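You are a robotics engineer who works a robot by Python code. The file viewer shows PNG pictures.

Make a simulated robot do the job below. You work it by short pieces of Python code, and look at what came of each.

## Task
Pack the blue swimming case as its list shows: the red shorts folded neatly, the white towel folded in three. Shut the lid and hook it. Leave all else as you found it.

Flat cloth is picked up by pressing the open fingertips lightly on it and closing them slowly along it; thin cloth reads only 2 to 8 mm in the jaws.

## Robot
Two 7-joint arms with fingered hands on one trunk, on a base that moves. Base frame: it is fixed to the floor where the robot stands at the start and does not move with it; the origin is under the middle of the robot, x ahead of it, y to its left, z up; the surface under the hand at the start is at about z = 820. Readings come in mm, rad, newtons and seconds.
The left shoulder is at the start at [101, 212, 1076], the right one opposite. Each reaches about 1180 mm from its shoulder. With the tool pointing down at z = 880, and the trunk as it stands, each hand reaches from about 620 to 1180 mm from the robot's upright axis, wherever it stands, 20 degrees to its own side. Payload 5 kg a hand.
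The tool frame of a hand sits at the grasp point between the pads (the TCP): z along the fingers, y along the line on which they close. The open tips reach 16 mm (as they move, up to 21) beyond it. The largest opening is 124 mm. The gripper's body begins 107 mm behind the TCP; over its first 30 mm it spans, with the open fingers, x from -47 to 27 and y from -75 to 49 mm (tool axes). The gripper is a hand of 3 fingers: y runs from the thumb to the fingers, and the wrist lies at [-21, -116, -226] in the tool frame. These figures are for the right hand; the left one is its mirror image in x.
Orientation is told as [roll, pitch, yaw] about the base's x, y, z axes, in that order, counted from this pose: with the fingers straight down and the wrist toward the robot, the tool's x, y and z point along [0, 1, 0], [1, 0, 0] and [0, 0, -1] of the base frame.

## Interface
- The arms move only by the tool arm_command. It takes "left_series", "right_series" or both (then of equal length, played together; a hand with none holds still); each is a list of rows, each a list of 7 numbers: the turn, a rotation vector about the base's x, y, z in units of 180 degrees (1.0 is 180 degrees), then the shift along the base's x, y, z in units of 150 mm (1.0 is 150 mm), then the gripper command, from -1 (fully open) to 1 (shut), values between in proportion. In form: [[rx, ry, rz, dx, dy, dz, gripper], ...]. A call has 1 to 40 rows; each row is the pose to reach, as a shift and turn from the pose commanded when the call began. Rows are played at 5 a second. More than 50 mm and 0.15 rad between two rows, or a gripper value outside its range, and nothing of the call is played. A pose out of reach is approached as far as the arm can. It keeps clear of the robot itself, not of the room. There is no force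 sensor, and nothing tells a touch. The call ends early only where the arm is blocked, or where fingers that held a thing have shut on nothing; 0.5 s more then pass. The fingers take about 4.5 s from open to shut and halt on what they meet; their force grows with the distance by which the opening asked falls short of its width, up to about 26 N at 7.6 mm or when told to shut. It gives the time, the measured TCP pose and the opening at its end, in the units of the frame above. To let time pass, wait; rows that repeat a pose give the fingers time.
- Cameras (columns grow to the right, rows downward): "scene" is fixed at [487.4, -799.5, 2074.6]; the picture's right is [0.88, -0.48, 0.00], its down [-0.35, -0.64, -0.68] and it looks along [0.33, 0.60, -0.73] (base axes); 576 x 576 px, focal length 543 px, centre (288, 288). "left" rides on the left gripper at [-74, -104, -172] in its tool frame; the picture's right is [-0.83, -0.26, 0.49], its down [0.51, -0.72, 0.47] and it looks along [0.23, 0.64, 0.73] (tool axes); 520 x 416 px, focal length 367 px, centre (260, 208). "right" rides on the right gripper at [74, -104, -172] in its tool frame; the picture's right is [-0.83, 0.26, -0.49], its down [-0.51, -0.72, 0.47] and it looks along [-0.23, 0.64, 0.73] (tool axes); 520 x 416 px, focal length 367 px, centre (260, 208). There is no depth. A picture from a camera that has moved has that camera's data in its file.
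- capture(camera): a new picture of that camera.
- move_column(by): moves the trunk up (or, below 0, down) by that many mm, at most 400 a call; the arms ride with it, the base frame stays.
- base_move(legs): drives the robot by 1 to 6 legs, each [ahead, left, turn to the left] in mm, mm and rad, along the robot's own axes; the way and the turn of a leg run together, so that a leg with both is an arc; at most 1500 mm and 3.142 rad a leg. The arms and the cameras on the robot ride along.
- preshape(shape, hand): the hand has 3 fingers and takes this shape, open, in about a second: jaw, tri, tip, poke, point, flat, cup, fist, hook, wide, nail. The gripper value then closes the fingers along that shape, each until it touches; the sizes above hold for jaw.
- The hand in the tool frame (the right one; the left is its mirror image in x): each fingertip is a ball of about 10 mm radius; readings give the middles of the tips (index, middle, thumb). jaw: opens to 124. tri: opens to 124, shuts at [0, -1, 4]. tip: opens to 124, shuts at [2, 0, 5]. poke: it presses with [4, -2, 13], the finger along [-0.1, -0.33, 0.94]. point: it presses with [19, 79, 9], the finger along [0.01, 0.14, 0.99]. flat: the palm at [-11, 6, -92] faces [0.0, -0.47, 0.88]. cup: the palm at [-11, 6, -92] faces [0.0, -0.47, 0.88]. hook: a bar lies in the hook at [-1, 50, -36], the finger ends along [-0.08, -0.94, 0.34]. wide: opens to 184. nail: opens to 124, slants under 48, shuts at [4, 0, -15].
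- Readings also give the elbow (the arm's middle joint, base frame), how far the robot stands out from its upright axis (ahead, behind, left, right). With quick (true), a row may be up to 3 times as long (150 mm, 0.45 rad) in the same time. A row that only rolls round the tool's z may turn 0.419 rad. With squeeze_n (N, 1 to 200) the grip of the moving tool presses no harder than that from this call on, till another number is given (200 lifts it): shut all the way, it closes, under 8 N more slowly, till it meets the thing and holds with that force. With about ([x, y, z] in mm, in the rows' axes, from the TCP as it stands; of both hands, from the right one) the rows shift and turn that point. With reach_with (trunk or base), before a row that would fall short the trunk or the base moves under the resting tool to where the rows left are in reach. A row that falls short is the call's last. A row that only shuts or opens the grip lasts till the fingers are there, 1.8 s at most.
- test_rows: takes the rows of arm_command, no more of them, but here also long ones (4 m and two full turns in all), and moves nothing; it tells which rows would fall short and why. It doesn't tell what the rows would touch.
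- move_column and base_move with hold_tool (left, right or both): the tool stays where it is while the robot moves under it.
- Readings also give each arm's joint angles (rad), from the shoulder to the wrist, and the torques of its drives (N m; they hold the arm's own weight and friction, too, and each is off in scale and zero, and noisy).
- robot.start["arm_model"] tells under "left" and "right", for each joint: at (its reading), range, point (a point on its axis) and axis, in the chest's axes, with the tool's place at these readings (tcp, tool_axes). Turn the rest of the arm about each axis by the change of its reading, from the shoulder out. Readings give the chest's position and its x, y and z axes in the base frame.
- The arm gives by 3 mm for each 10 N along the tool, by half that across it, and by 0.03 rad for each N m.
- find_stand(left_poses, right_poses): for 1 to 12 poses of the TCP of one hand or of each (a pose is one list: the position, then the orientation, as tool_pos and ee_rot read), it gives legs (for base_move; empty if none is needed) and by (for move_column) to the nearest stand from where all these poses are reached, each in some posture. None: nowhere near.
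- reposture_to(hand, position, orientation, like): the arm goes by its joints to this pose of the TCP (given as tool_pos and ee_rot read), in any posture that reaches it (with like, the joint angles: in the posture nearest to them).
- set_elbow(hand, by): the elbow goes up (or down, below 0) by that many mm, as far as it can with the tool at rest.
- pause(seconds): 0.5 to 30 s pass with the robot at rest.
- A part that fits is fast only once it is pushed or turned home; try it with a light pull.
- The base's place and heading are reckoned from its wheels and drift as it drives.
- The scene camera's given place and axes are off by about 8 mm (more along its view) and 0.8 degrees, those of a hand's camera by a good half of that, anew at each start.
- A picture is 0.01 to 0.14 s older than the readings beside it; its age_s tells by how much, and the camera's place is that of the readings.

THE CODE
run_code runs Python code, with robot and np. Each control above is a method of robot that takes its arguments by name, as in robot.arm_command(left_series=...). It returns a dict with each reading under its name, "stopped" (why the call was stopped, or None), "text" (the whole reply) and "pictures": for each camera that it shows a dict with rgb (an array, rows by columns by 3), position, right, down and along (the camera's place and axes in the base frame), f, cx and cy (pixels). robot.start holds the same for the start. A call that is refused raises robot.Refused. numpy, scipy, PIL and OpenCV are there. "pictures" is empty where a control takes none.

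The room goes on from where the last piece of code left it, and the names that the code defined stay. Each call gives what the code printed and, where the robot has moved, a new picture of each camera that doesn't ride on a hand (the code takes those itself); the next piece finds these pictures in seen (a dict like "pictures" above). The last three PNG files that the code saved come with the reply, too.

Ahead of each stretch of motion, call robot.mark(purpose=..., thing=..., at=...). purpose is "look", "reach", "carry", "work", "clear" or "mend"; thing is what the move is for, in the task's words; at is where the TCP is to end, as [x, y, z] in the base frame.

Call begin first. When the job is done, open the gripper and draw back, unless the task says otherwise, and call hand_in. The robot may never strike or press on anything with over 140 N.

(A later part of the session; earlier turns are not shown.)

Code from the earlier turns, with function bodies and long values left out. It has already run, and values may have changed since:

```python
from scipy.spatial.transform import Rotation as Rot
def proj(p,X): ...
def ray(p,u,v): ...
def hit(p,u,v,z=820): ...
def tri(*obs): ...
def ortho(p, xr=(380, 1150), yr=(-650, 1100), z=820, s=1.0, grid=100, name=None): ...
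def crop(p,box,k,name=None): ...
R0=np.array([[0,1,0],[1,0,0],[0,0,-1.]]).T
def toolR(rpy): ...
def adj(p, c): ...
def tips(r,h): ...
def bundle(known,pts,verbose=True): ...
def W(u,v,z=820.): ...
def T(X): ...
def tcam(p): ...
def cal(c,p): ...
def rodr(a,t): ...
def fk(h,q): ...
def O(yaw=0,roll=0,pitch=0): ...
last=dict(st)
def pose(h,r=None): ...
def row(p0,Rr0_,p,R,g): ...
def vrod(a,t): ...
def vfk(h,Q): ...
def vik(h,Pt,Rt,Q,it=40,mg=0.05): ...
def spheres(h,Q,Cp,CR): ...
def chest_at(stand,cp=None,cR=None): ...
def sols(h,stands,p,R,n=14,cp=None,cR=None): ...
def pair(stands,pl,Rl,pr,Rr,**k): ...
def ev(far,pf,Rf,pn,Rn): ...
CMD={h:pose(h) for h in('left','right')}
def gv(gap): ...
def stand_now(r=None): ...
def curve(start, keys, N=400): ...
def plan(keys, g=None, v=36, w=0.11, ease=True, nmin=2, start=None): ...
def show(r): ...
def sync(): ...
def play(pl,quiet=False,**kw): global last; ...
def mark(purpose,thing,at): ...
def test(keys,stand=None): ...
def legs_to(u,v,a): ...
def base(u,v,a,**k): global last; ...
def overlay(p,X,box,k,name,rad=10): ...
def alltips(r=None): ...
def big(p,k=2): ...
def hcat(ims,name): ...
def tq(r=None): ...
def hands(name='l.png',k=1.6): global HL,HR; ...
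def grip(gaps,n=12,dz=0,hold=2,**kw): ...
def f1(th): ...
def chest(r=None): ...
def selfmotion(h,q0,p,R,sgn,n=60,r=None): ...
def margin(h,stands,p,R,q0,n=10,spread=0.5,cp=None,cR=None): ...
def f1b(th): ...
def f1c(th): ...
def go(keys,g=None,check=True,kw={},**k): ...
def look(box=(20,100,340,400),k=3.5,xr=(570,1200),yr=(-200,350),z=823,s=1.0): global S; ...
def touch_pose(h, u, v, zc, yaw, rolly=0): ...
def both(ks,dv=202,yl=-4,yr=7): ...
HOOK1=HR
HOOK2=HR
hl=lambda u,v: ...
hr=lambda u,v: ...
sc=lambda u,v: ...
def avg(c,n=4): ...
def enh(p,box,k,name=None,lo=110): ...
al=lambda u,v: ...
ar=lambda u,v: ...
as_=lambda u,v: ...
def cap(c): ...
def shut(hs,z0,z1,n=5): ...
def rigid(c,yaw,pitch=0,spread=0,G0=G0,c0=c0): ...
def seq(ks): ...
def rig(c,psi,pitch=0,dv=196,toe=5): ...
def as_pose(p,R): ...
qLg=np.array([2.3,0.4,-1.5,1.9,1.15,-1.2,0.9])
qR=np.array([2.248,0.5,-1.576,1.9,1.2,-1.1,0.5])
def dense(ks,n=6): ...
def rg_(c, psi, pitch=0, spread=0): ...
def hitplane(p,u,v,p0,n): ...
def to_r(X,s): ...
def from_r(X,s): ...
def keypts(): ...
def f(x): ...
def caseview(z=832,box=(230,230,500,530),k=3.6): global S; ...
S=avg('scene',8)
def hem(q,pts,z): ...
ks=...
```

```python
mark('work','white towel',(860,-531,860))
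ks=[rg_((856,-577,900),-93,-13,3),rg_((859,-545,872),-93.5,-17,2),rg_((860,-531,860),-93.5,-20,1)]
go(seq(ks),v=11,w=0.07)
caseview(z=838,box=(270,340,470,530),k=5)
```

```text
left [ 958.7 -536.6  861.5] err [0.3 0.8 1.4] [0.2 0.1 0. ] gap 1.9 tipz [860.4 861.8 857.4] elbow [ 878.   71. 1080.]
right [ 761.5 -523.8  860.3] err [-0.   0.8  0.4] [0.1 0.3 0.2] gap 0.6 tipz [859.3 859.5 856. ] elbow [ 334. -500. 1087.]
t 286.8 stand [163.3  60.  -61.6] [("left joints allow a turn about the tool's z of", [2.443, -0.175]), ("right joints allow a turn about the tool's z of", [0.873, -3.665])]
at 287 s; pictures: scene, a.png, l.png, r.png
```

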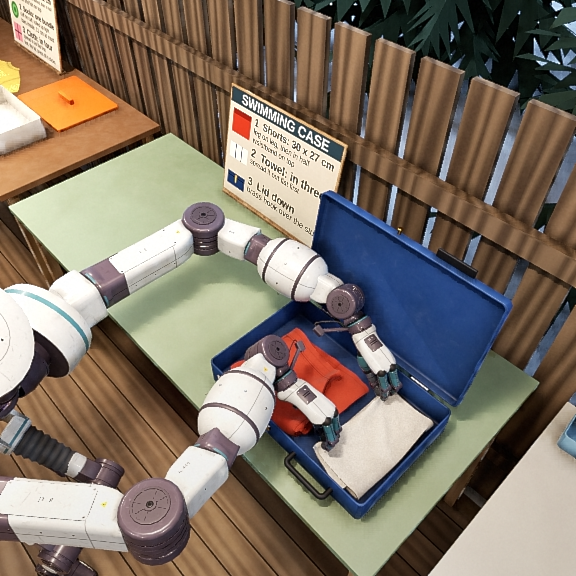

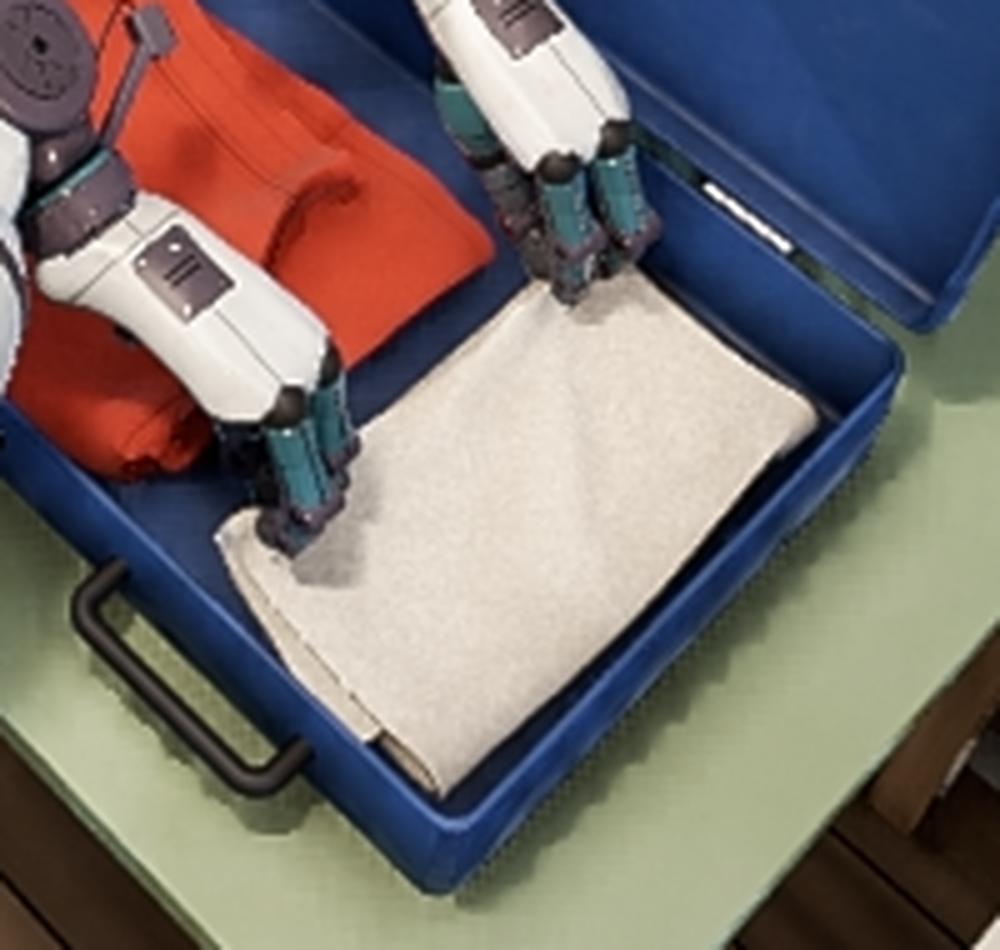

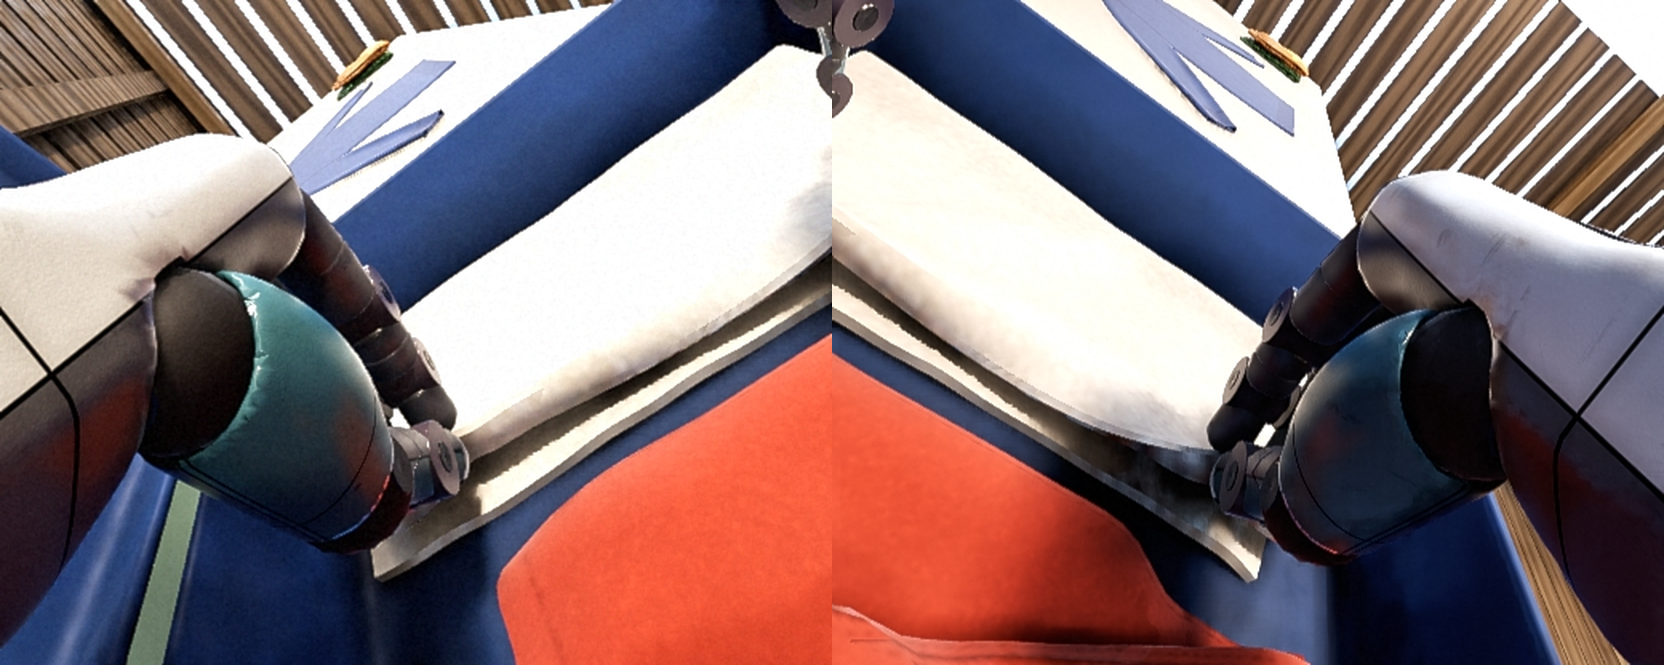

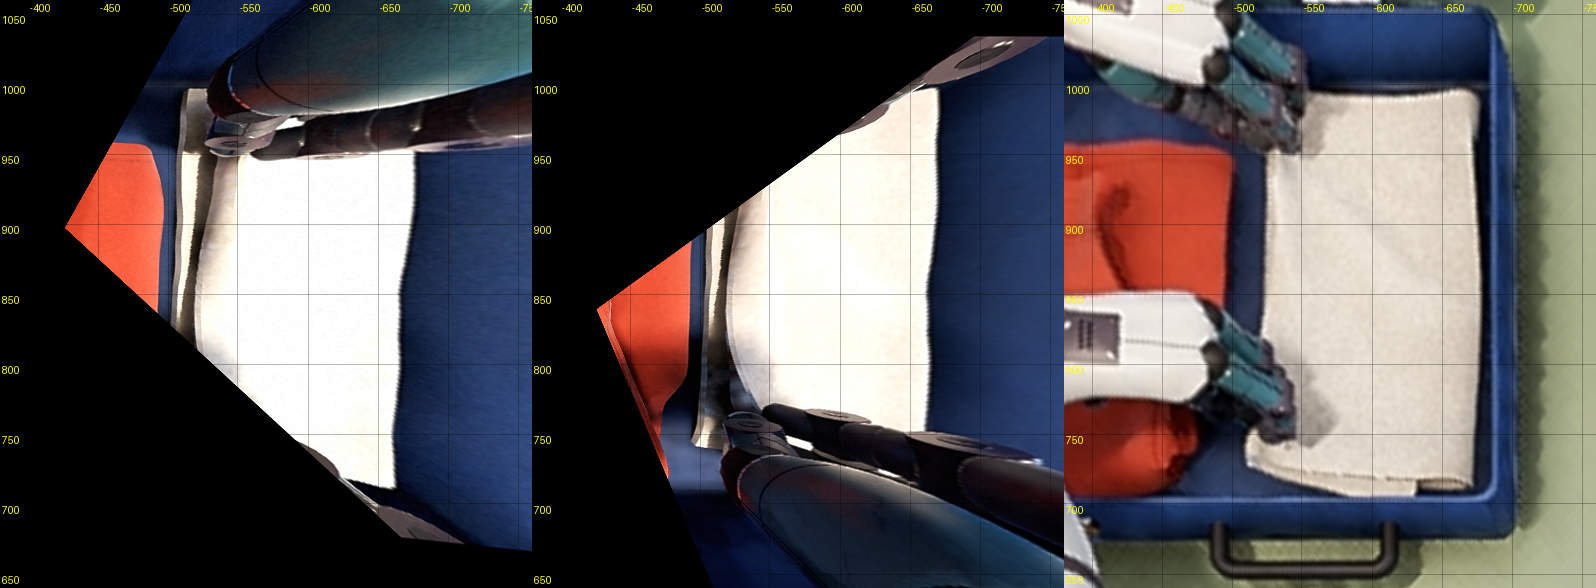

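```python
mark('clear','white towel',(850,-480,1000))
k=rg_((860,-527,861),-93.5,-20,1)
pl={h:[(CMD[h][0]+(k[h][0]-CMD[h][0])*min(1,(i+1)/3),k[h][1],1+(gv(30)-1)*min(1,(i+1)/5)) for i in range(7)] for h in k}
play(pl,quiet=True)
ks=[rg_((859,-524,885),-93.5,-18,1),rg_((854,-510,950),-92,-12,4)]
go(seq(ks),g={'left':[gv(36),gv(44)],'right':[gv(36),gv(44)]},v=20,w=0.07)
caseview(z=838,box=(270,340,470,530),k=5)
```

```text
left [ 954.5 -513.   950.3] err [0.5 0.9 0.2] [-0.  -0.1 -0.3] gap 42.2 tipz [952.5 952.1 939.3] elbow [ 875.   75. 1128.]
right [ 754.3 -505.3  950.8] err [0.3 0.8 0.9] [-0.2  0.  -0.1] gap 43.7 tipz [952.6 952.9 940.4] elbow [ 318. -507. 1140.]
t 291.0 stand [163.3  60.  -61.6] [("left joints allow a turn about the tool's z of", [2.443, -1.745]), ("right joints allow a turn about the tool's z of", [1.047, -3.491])]
at 291 s; pictures: scene, a.png, l.png, r.png
```

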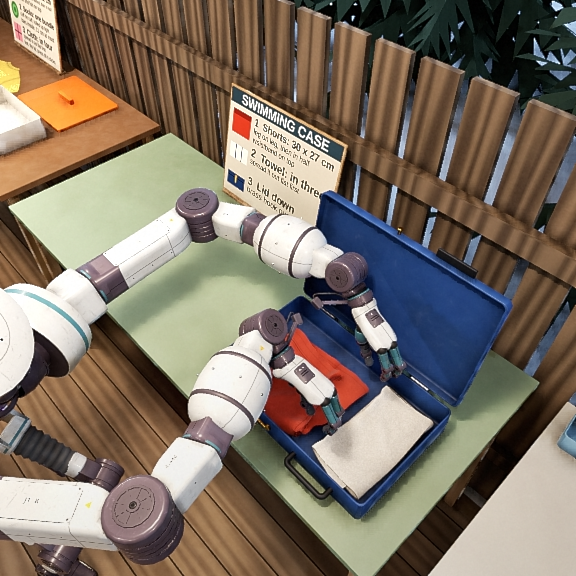

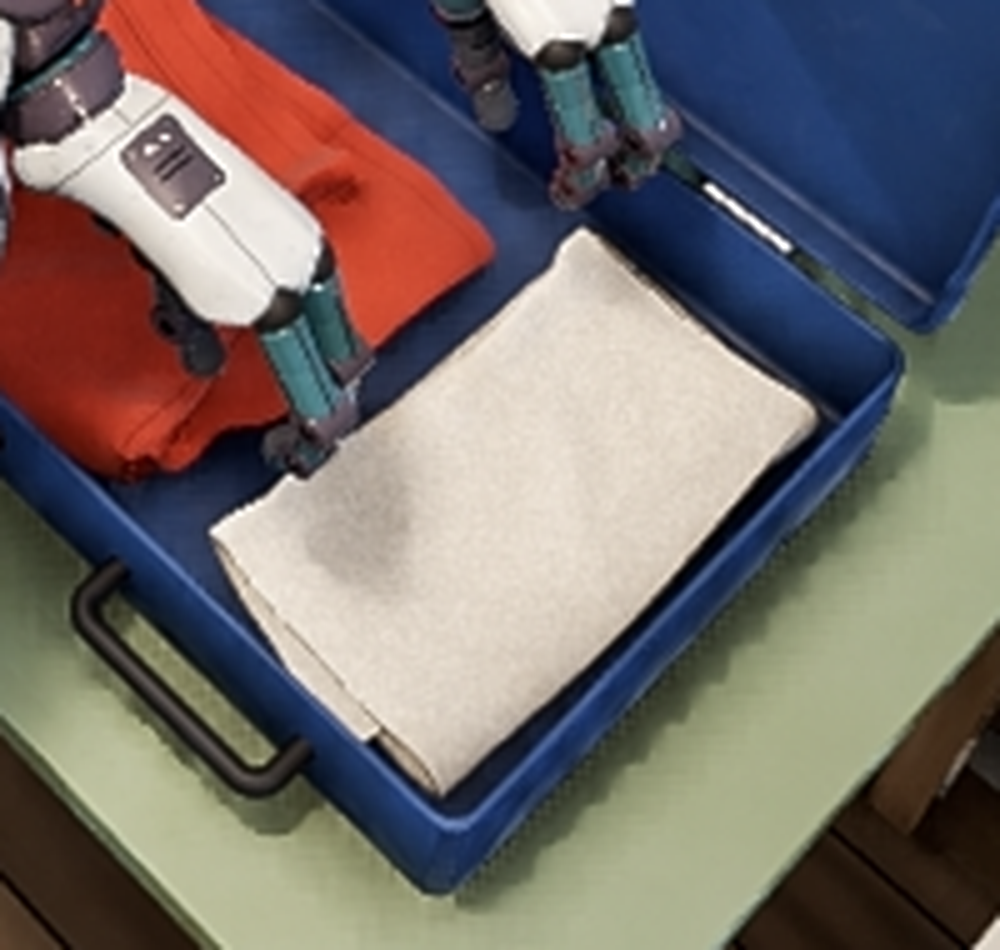

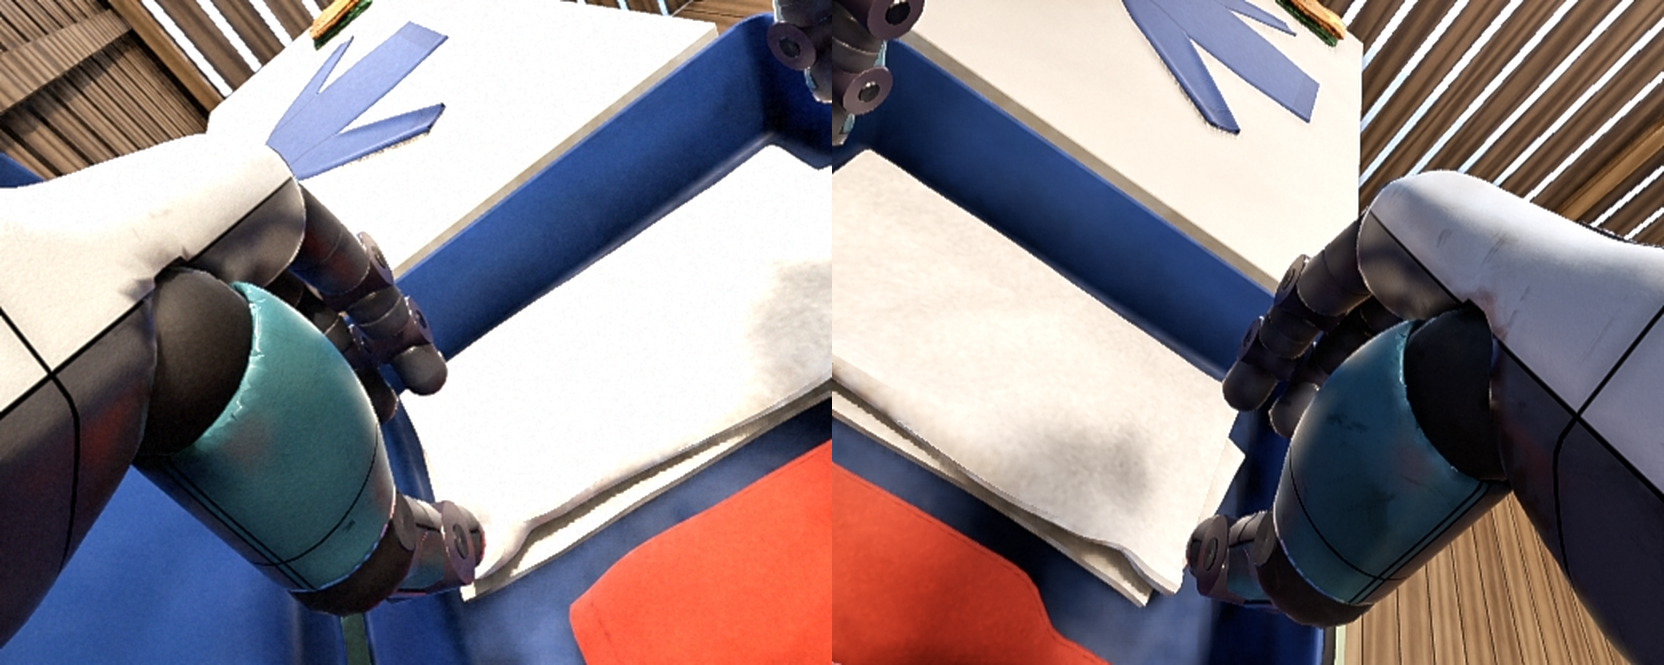

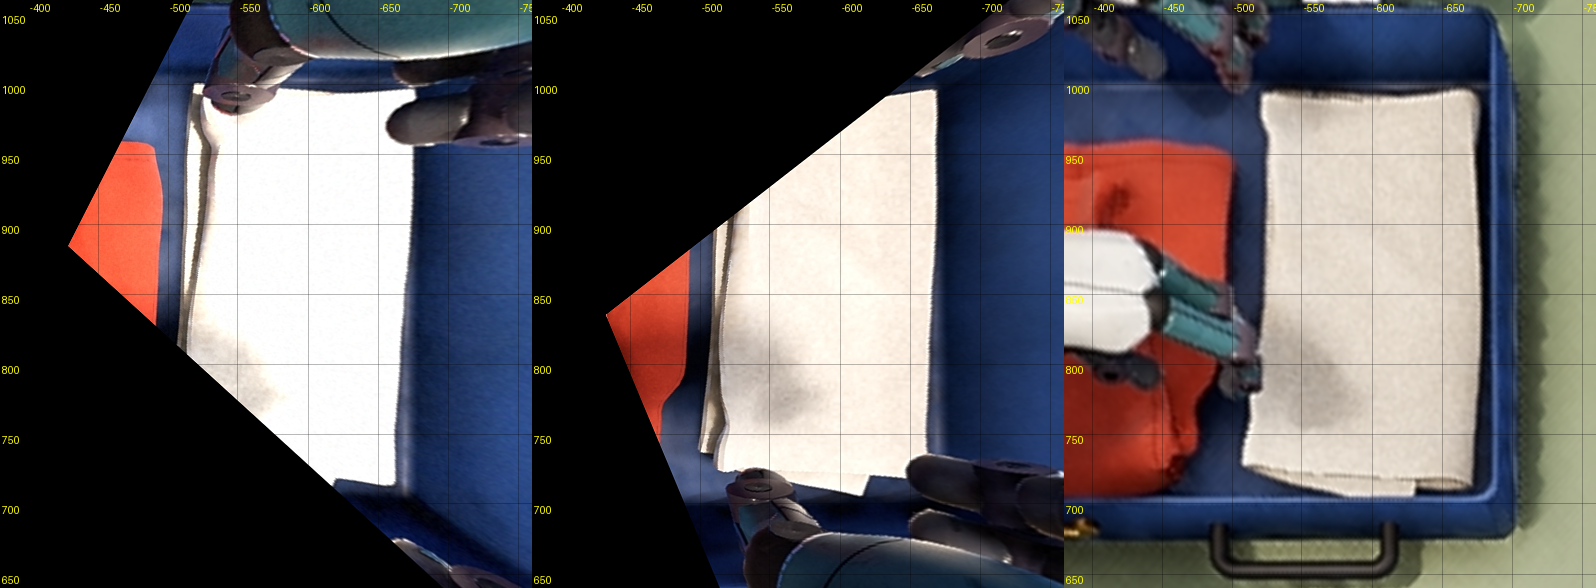

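```python
print(type(HOOK1),HOOK1['position'],HOOK2['position'])
hcat([big(HOOK1,1.7),big(HOOK2,1.7)],'l.png')
S=avg('scene',10)
hcat([crop(S,(380,215,490,295),8),crop(S,(240,400,285,445),14)],'a.png')
```

```text
<class 'dict'> [ 603.82780299 -372.7180828  1038.73151195] [ 602.47103952 -394.65742654 1181.98002205]
at 291 s; pictures: l.png, a.png
```

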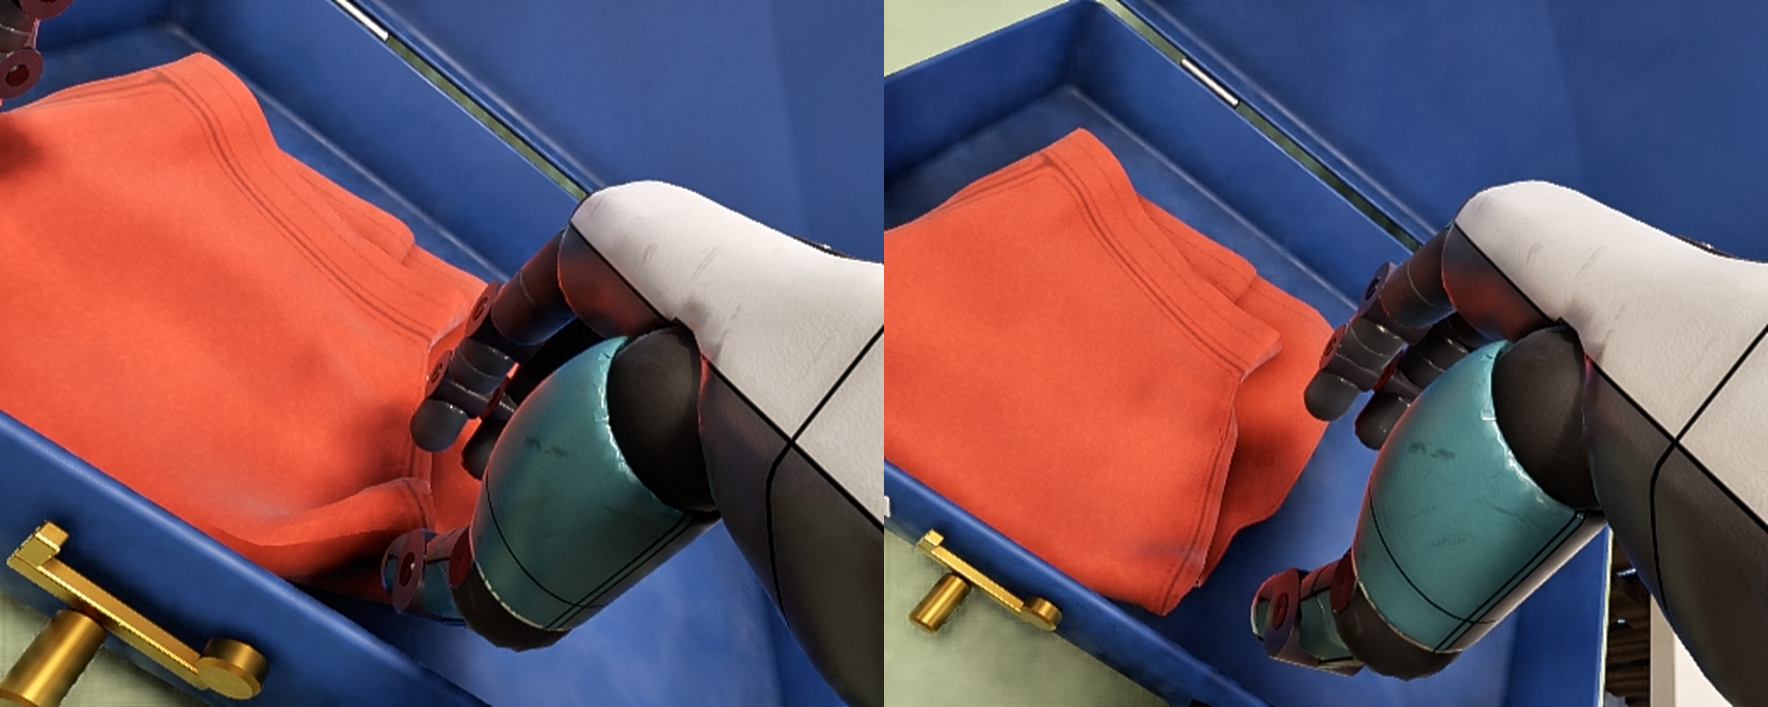

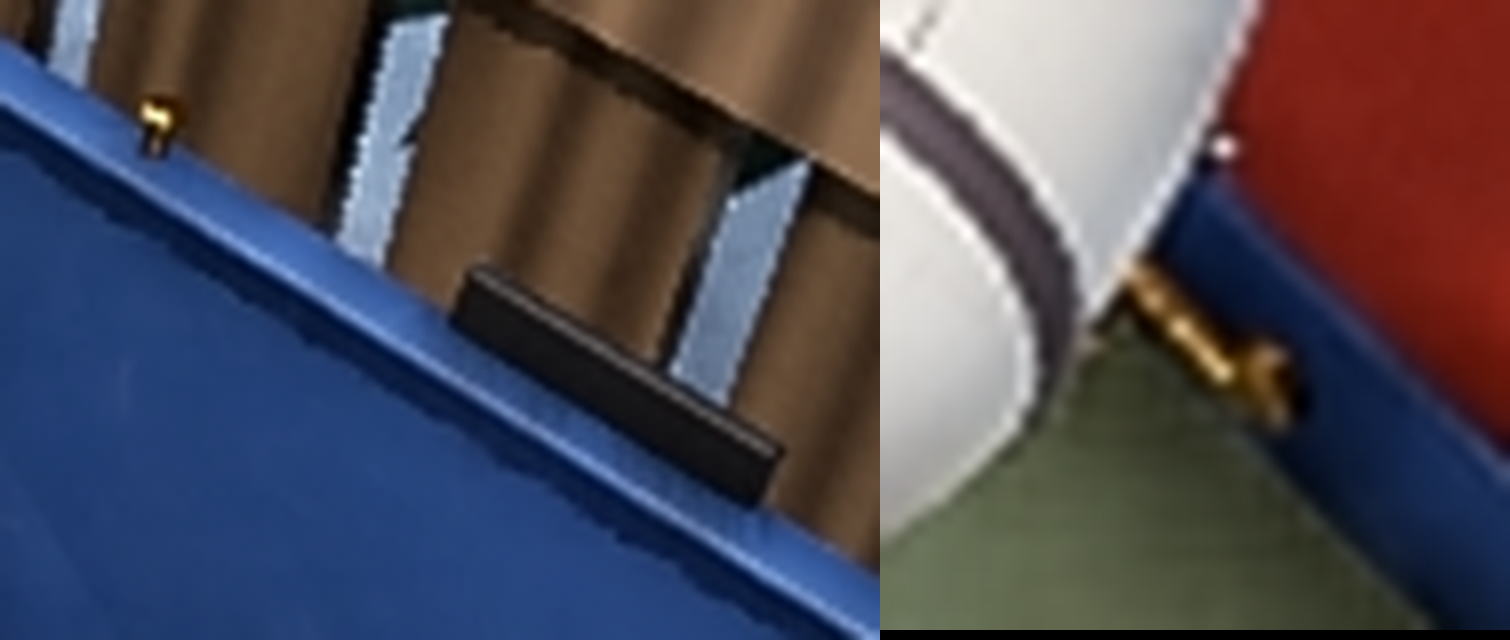

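```python
hcat([crop(S,(480,280,530,330),10),crop(S,(305,180,355,230),10),crop(S,(430,375,480,425),10)],'a.png')
ey=np.array([0,1.,0])
for nm,px in [('topR rim',(508,305)),('topR',(511,302)),('botR',(455,404))]:
    print(nm,hitplane(S,*px,[0,-698,0],ey).round(0))
for nm,px in [('topL rim',(323,193))]:
    print(nm,hitplane(S,*px,[0,-175,0],ey).round(0))
# hook from the two old hand pictures
for nm,a,b in [('pivot cap',(229,683),(1040-884,616)),('tip',(52,527),(935-884,534)),('knob base',(85,625),(955-884,583)),('elbow',(12,560),(918-884,548))]:
    print(nm,tri((HOOK1,a[0]/1.7,a[1]/1.7),(HOOK2,b[0]/1.7,b[1]/1.7)))
print('hinge old',tri((HOOK1,386/1.7,38/1.7),(HOOK2,(1238-884)/1.7,104/1.7)))
```

```text
topR rim [1075. -698. 1247.]
topR [1086. -698. 1248.]
botR [1012. -698.  939.]
topL rim [1085. -175. 1229.]
pivot cap (array([ 667.04227389, -403.44150728,  864.42696527]), array([0.4, 0.4]))
tip (array([ 665.58350429, -349.32491431,  890.46357418]), array([0.4, 0.4]))
knob base (array([ 658.49110922, -366.7297565 ,  873.37989071]), array([0.1, 0.1]))
elbow (array([ 660.7894624 , -346.18499738,  877.52520247]), array([0.6, 0.6]))
hinge old (array([1012.63661376, -288.95150689,  898.65299871]), array([0.6, 0.6]))
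at 291 s; pictures: a.png
```

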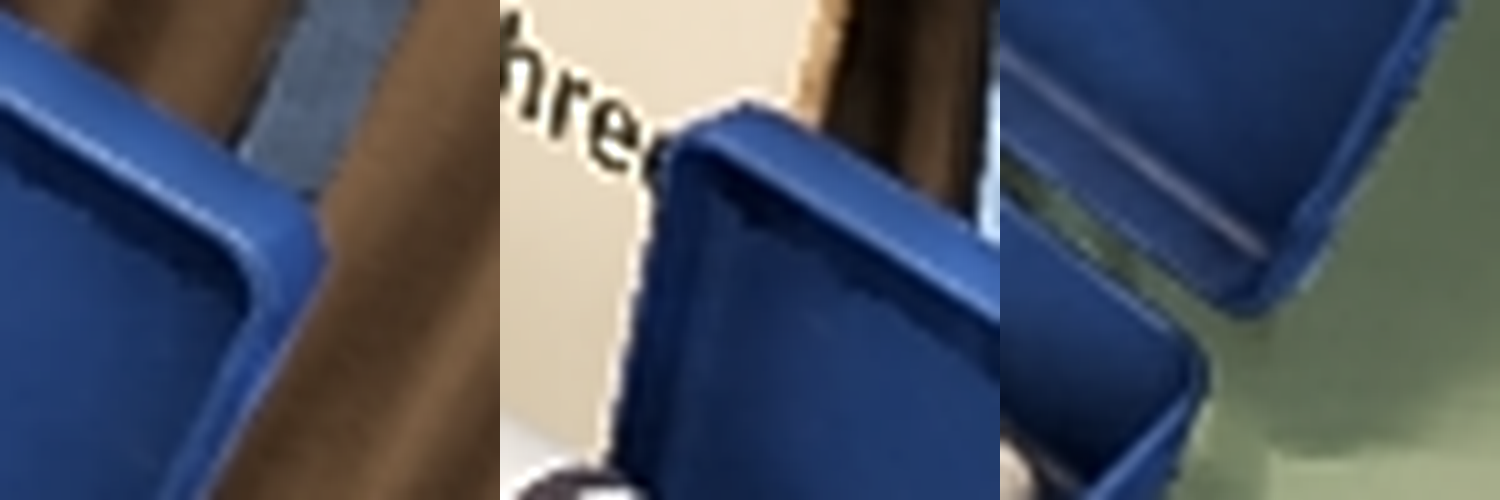

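```python
from scipy.optimize import brentq
HU,HZ=1024.,898.
def cyl(q,px,R):
    d=ray(q,*px);o=q['position'];a=d[0]**2+d[2]**2;b=2*((o[0]-HU)*d[0]+(o[2]-HZ)*d[2]);c=(o[0]-HU)**2+(o[2]-HZ)**2-R*R
    t=(-b-np.sqrt(b*b-4*a*c))/2/a;X=o+t*d;return X,np.degrees(np.arctan2(X[2]-HZ,HU-X[0]))
for px in[(480,289.5),(380,227.5),(425,215+320/8+0.5),(327,194.5)]:
    print(px,cyl(S,px,341))
def lidfr(a):
    a=np.radians(a);return np.array([-np.cos(a),0,np.sin(a)]),np.array([np.sin(a),0,np.cos(a)])   # radial, outward normal
er,en=lidfr(102.0);H=np.array([HU,0,HZ])
def lc(X): return np.round([(X-H)@er,(X-H)@en,X[1]],1)
for nm,px in[('wall back edge',(380,220.3)),('stud base',(380+152/8,215+152/8)),('tab baseL',(380+450/8,215+322/8)),('tab baseR',(380+753/8,215+510/8))]:
    X=hitplane(S,*px,H+er*341,er);print(nm,X.round(0),lc(X))
for d in(14,18):
  for nm,px in[('tab topL',(380+470/8,215+272/8)),('tab topR',(380+776/8,215+457/8)),('stud top',(380+158/8,215+112/8))]:
    X=hitplane(S,*px,H+en*d,en);print(d,nm,X.round(0),lc(X))
```

```text
(480, 289.5) (array([1084.02492794, -631.38641982, 1233.67545044]), np.float64(100.13838106097754))
(380, 227.5) (array([1083.01618   , -361.44433614, 1233.85426973]), np.float64(99.96624584753276))
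(425, 255.5) (array([1083.18821628, -490.55268124, 1233.82399416]), np.float64(99.9955960681848))
(327, 194.5) (array([1082.86581694, -190.66074141, 1233.88065678]), np.float64(99.94059534646783))
wall back edge [1108. -341. 1229.] [ 341.    13.1 -341.4]
stud base [1101. -404. 1230.] [ 341.    6. -404.]
tab baseL [1106. -505. 1229.] [ 341.    11.9 -504.9]
tab baseR [1106. -604. 1229.] [ 341.    11.2 -603.8]
14 tab topL [1112. -504. 1244.] [ 356.8   14.  -504.1]
14 tab topR [1112. -603. 1244.] [ 357.    14.  -602.5]
14 stud top [1110. -398. 1236.] [ 348.4   14.  -397.7]
18 tab topL [1115. -502. 1241.] [ 354.3   18.  -502.5]
18 tab topR [1115. -601. 1241.] [ 354.4   18.  -601.3]
18 stud top [1113. -396. 1232.] [ 345.8   18.  -395.6]
at 291 s; pictures: none, as the robot has not moved
```

```python
er,en=lidfr(100.0)
for nm,px in[('wall back edge',(380,220.3)),('stud base',(380+152/8,215+152/8)),('tab baseL',(380+450/8,215+322/8)),('tab baseR',(380+753/8,215+510/8))]:
    X=hitplane(S,*px,H+er*341,er);print(nm,X.round(0),lc(X))
for d in(18,22):
  for nm,px in[('tab topL',(380+470/8,215+272/8)),('tab topR',(380+776/8,215+457/8)),('stud top',(380+158/8,215+112/8))]:
    X=hitplane(S,*px,H+en*d,en);print(d,nm,X.round(0),lc(X))
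def tabpose(a,pitch,sig=0,v=-553,r=357,n=23):
    er,en=lidfr(a);p=H+er*r+en*n+[0,v,0]
    return p,Rot.from_euler('y',pitch,degrees=True).as_matrix()@Rot.from_euler('x',-sig,degrees=True).as_matrix()@R0   # sig>0: wrist to the left
qL=np.array(last['left_joint angles']);qRn=np.array(last['right_joint angles']);print(qL,qRn)
cur=tuple(np.round(stand_now(),1))
for sig in(0,20,35):
    ks=[tabpose(a,pt,sig) for a,pt in[(100,-10),(75,-22),(50,-35),(25,-48),(0,-60)]]
    print('left, here, sig',sig,[margin('left',[cur],*k,qL,n=30)[0].round(2) for k in ks],[x[:200] for x in test({'left':ks})])
stands=[(u,v,a) for u in(-60,0,60,120) for v in(-450,-300,-150,0) for a in(15,0,-20,-40)]
ks=[tabpose(a,pt,0) for a,pt in[(100,-20),(50,-40),(0,-60)]]+[(np.array([650,-385,875.]),O(0,0,-50))]
M=np.array([margin('right',stands,*k,qR,n=10) for k in ks])
for i in np.argsort(-M.min(0))[:14]: print(stands[i],M[:,i].round(2))
```

```text
wall back edge [1107. -342. 1230.] [ 341.   24. -342.]
stud base [1100. -404. 1231.] [ 341.    17.3 -404.4]
tab baseL [1106. -505. 1230.] [ 341.    22.9 -505.3]
tab baseR [1105. -604. 1230.] [ 341.    22.3 -604.1]
18 tab topL [1105. -508. 1251.] [ 362.    18.  -507.7]
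18 tab topR [1105. -605. 1252.] [ 362.1   18.  -605.2]
18 stud top [1103. -402. 1243.] [ 353.4   18.  -402. ]
22 tab topL [1108. -506. 1248.] [ 359.2   22.  -506. ]
22 tab topR [1108. -604. 1248.] [ 359.4   22.  -604. ]
22 stud top [1107. -400. 1239.] [ 350.6   22.  -399.9]
[-0.66   1.988  1.339  1.471  2.002 -0.771 -0.454] [ 2.349 -0.094 -1.576  1.447  0.88  -1.897  1.833]
left, here, sig 0 [np.float64(-1.0), np.float64(0.08), np.float64(0.0), np.float64(-1.0), np.float64(-1.0)] ['left hand would fall short: row 1, 4, 5 (row 1: joint 2 at its end (1 is at the shoulder); short by 10.0 mm and 0.052 rad; another posture of the arm reaches the last pose; with reach_with the robot l']
left, here, sig 20 [np.float64(0.18), np.float64(0.25), np.float64(0.16), np.float64(-1.0), np.float64(-1.0)] ['left hand would fall short: row 4, 5 (row 4: the arm would meet the other arm; short by 128.0 mm and 0.209 rad; another posture of the arm reaches the last pose; with reach_with the robot looks for a ']
left, here, sig 35 [np.float64(0.32), np.float64(0.37), np.float64(0.3), np.float64(0.02), np.float64(-1.0)] ['left hand would fall short: row 4, 5 (row 4: the arm would meet the other arm; short by 155.0 mm and 0.244 rad; another posture of the arm reaches the last pose; with reach_with the robot looks for a ']
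(60, -300, -20) [0.02 0.46 0.02 0.05]
(-60, -450, 15) [0.11 0.44 0.   0.13]
(0, -450, 0) [0.16 0.43 0.   0.16]
(60, -450, -20) [-0.06  0.49  0.05  0.22]
(-60, -300, 15) [ 0.07  0.46  0.02 -1.  ]
(-60, -300, 0) [-1.    0.57  0.12  0.12]
(-60, -450, -20) [-1.    0.66  0.32  0.46]
(-60, -450, 0) [-1.    0.58  0.13  0.27]
(-60, -150, 15) [-1.    0.58  0.18 -1.  ]
(-60, -150, 0) [-1.    0.67  0.24  0.09]
(-60, -150, -20) [-1.    0.86  0.38  0.27]
(-60, -150, -40) [-1.    0.6   0.59  0.47]
(-60, 0, 15) [-1.    0.81  0.33  0.14]
(-60, 0, 0) [-1.    0.83  0.46  0.19]
at 291 s; pictures: scene
```

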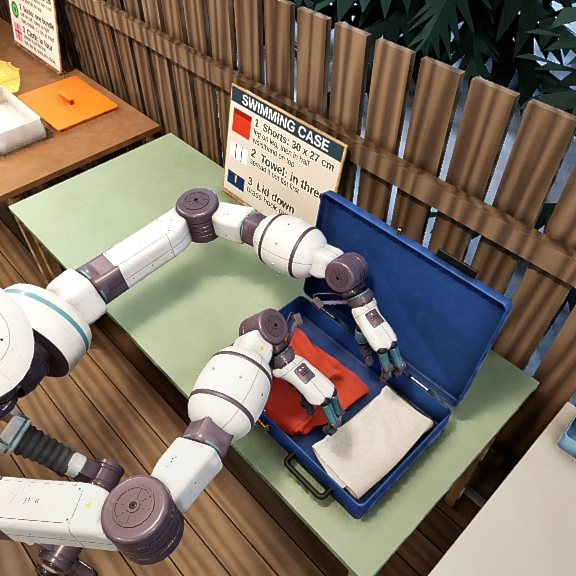

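```python
def rob(X,R,s):
    Rz=Rot.from_euler('z',s[2],degrees=True).as_matrix();return from_r(X,s),Rz@R
parkL=([740,370,1030],O(-15,0,-10));preR=([770,-110,1150],O(0,0,-20))
for s in[(0,-450,0),(-20,-450,0),(20,-400,-8),(-20,-500,5),(-40,-450,5),(0,-380,0),(30,-330,-12)]:
  for pts in([(100,-25),(75,-30),(50,-38),(25,-48),(0,-58)],):
    ks=[rob(*preR,s)]+[tabpose(a,pt,0,v=-555,r=354,n=20) for a,pt in pts]+[(np.array([650,-385,875.]),O(0,0,-50))]
    L=[rob(*parkL,s)]*len(ks)
    print(s,[x[:230] for x in test({'right':ks,'left':L},stand=s)])
```

```text
(0, -450, 0) ['right hand would fall short: row 6 (row 6: joint 4 at its end (1 is at the shoulder); short by 96.0 mm and 0.105 rad; another posture of the arm reaches the last pose; with reach_with the robot looks for a place from which the row']
(-20, -450, 0) ['every row is in reach']
(20, -400, -8) ['right hand would fall short: row 6 (row 6: joint 4 at its end (1 is at the shoulder); short by 84.0 mm and 0.087 rad; another posture of the arm reaches the last pose; with reach_with the robot looks for a place from which the row']
(-20, -500, 5) ['every row is in reach']
(-40, -450, 5) ['every row is in reach']
(0, -380, 0) ['right hand would fall short: row 6, 7 (row 6: joint 4 at its end (1 is at the shoulder); short by 129.0 mm and 0.157 rad; another posture of the arm reaches the last pose; with reach_with the robot looks for a place from which the']
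(30, -330, -12) ['right hand would fall short: row 6 (row 6: joint 4 at its end (1 is at the shoulder); short by 67.0 mm and 0.087 rad; another posture of the arm reaches the last pose; with reach_with the robot looks for a place from which the row']
at 291 s; pictures: scene
```

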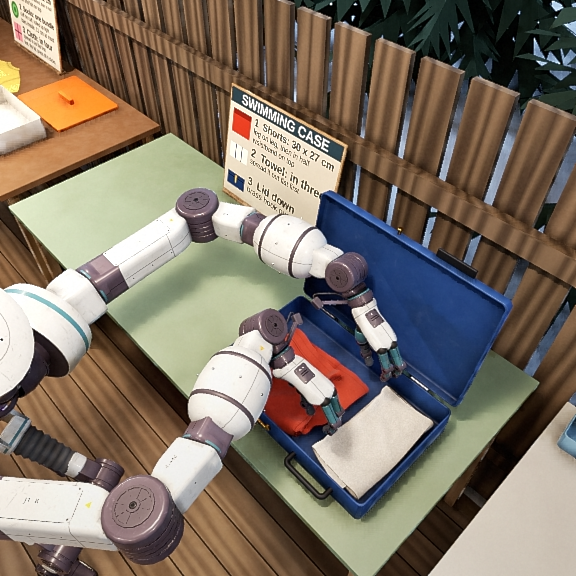

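```python
LP=[(100,5),(75,-12),(50,-28),(25,-43),(0,-58)]
ks=[tabpose(a,pt,0,v=-555,r=354,n=20) for a,pt in LP]
print(robot.find_stand(right_poses=[as_pose(*k) for k in ks])['text'][:200])
print(robot.find_stand(left_poses=[as_pose(*k) for k in ks])['text'][:200])
stands=[(u,v,a) for u in(100,150,200) for v in(-300,-200,-100,0,100) for a in(0,-20,-40,-60)]
for nm,h,q0,sig in(('R','right',qR,0),('R15','right',qR,15),('Lw20','left',qL,20),('Lg20','left',qLg,20)):
    ks=[tabpose(a,pt,sig,v=-555,r=354,n=20) for a,pt in (LP[0],LP[2],LP[4])]
    M=np.array([margin(h,stands,*k,q0,n=14,spread=0.7) for k in ks])
    print(nm,[(stands[i],M[:,i].round(2).tolist()) for i in np.argsort(-M.min(0))[:5]])
```

```text
legs: [[225.0, 300.0, 0.0], [0.0, 0.0, 0.262]]
by: 100.0
legs: [[225.0, 75.0, 0.0], [0.0, 0.0, -0.262]]
by: 0.0
R [((200, 0, 0), [0.17, 0.45, 0.12]), ((100, -300, 0), [0.05, 0.3, -1.0]), ((100, -300, -40), [-1.0, 0.57, 0.12]), ((100, -300, -20), [-1.0, 0.48, -1.0]), ((100, -200, 0), [-0.13, 0.36, -1.0])]
R15 [((200, 100, 0), [0.0, 0.53, 0.22]), ((200, 0, 0), [0.34, 0.35, 0.0]), ((150, 0, 0), [-0.01, 0.44, 0.05]), ((200, 0, -20), [-0.34, 0.46, 0.04]), ((100, -300, 0), [0.08, 0.29, -1.0])]
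Lw20 [((150, 0, -60), [0.17, 0.18, 0.11]), ((100, -100, -60), [0.33, 0.37, 0.09]), ((100, 0, -60), [0.01, 0.28, 0.17]), ((100, -300, 0), [-1.0, -1.0, -1.0]), ((100, -200, 0), [-1.0, -1.0, -1.0])]
Lg20 [((200, -300, 0), [0.24, 0.36, 0.16]), ((150, -200, -20), [0.16, 0.29, 0.26]), ((100, -200, -40), [0.35, 0.17, 0.12]), ((100, -300, -20), [0.17, 0.37, 0.09]), ((150, -200, -40), [0.4, 0.17, 0.09])]
at 291 s; pictures: scene
```

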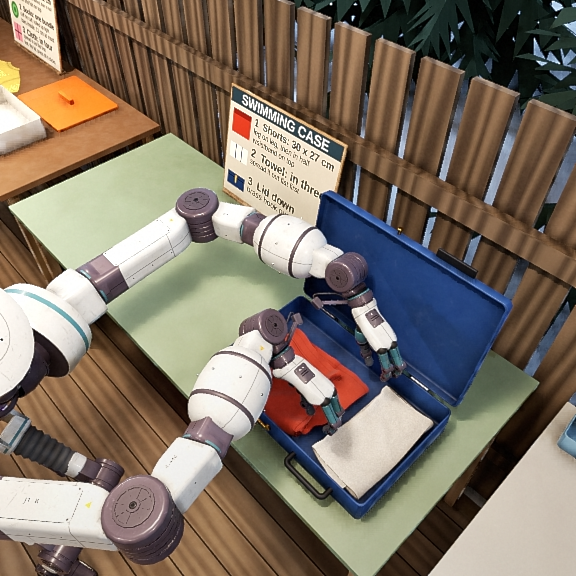

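```python
Rpark=(np.array([430,-760,1030.]),O(-50,0,-20))
def lidkeys(sig,v,p_top,p_end,r=354,n=20,A=(100,88,75,62,50,37,25,12,0)):
    return [tabpose(a,p_end+(p_top-p_end)*a/100,sig,v=v,r=r,n=n) for a in A]
for sig in(15,25,35):
  for pe in(-50,-62):
    ks=lidkeys(sig,-535,5,pe);pre=(ks[0][0]+[-40,20,60],ks[0][1])
    t=test({'left':[pre]+ks,'right':[Rpark]*(len(ks)+1)});print(sig,pe,[x[:170] for x in t])
for yaw in(0,-20,-35):
    for pt in(-45,-60):
        k=(np.array([655,-385,875.]),Rot.from_euler('z',yaw,degrees=True).as_matrix()@O(0,0,pt))
        print('hook R',yaw,pt,margin('right',[cur],*k,qR,n=40,spread=.8).round(2),'L',margin('left',[cur],*k,qL,n=40,spread=.8).round(2))
```

```text
15 -50 ['left hand would fall short: row 9, 10 (row 9: joint 2, 6 at its end (1 is at the shoulder); short by 77.0 mm and 0.122 rad; another posture of the arm reaches the last po']
15 -62 ['left hand would fall short: row 8, 9, 10 (row 8: joint 2, 6 at its end (1 is at the shoulder); short by 32.0 mm and 0.07 rad; another posture of the arm reaches the last ']
25 -50 ['left hand would fall short: row 9, 10 (row 9: joint 2, 6 at its end (1 is at the shoulder); short by 28.0 mm and 0.052 rad; another posture of the arm reaches the last po']
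25 -62 ['left hand would fall short: row 9, 10 (row 9: joint 2, 6 at its end (1 is at the shoulder); short by 71.0 mm and 0.14 rad; another posture of the arm reaches the last pos']
35 -50 ['left hand would fall short: row 10 (row 10: joint 2, 6 at its end (1 is at the shoulder); short by 62.0 mm and 0.105 rad; another posture of the arm reaches the last pose']
35 -62 ['left hand would fall short: row 9, 10 (row 9: joint 2, 6 at its end (1 is at the shoulder); short by 31.0 mm and 0.07 rad; another posture of the arm reaches the last pos']
hook R 0 -45 [0.34] L [0.]
hook R 0 -60 [0.37] L [0.]
hook R -20 -45 [0.25] L [0.]
hook R -20 -60 [0.28] L [0.08]
hook R -35 -45 [0.25] L [-1.]
hook R -35 -60 [0.28] L [0.]
at 291 s; pictures: scene
```

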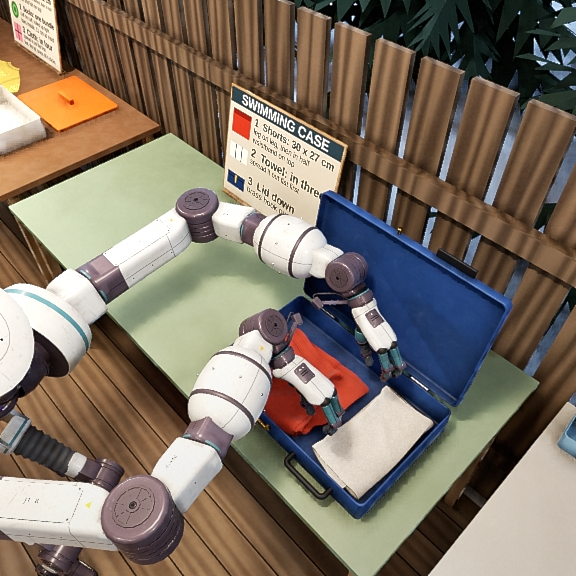

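```python
def lidkeys(s0,s1,v,p_top,p_end,r=354,n=20,A=(100,88,75,62,50,37,25,12,0)):
    return [tabpose(a,p_end+(p_top-p_end)*a/100,s1+(s0-s1)*a/100,v=v,r=r,n=n) for a in A]
for s1 in(35,45,55):
  for pe in(-55,-70,-85):
   for v in(-530,-575):
    ks=lidkeys(30,s1,v,5,pe);pre=(ks[0][0]+[-40,20,60],ks[0][1])
    t=test({'left':[pre]+ks,'right':[Rpark]*(len(ks)+1)});print(s1,pe,v,[x[26:130] if len(x)>30 else x for x in t],margin('left',[cur],*ks[-1],qL,n=40,spread=.8).round(2))
```

```text
35 -55 -530 [': row 9, 10 (row 9: joint 2, 6 at its end (1 is at the shoulder); short by 11.0 mm and 0.017 rad; anothe'] [0.32]
35 -55 -575 [': row 9, 10 (row 9: joint 2, 6 at its end (1 is at the shoulder); short by 9.0 mm and 0.017 rad; another'] [-1.]
35 -70 -530 [': row 9, 10 (row 9: joint 2, 6 at its end (1 is at the shoulder); short by 61.0 mm and 0.14 rad; another'] [-1.]
35 -70 -575 [': row 9, 10 (row 9: joint 2, 6 at its end (1 is at the shoulder); short by 52.0 mm and 0.122 rad; anothe'] [-1.]
35 -85 -530 [': row 8, 9, 10 (row 8: joint 2, 6 at its end (1 is at the shoulder); short by 14.0 mm and 0.035 rad; ano'] [-1.]
35 -85 -575 [': row 8, 9, 10 (row 8: joint 2, 6 at its end (1 is at the shoulder); short by 9.0 mm and 0.017 rad; anot'] [-1.]
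45 -55 -530 [': row 10 (row 10: joint 2, 6 at its end (1 is at the shoulder); short by 50.0 mm and 0.105 rad; another '] [0.28]
45 -55 -575 ['every row is in reach'] [0.]
45 -70 -530 ['every row is in reach'] [0.33]
45 -70 -575 ['every row is in reach'] [0.43]
45 -85 -530 ['every row is in reach'] [0.39]
45 -85 -575 ['every row is in reach'] [0.]
55 -55 -530 ['every row is in reach'] [0.26]
55 -55 -575 ['every row is in reach'] [0.36]
55 -70 -530 ['every row is in reach'] [0.05]
55 -70 -575 ['every row is in reach'] [0.05]
55 -85 -530 ['every row is in reach'] [0.37]
55 -85 -575 ['every row is in reach'] [0.47]
at 291 s; pictures: scene
```

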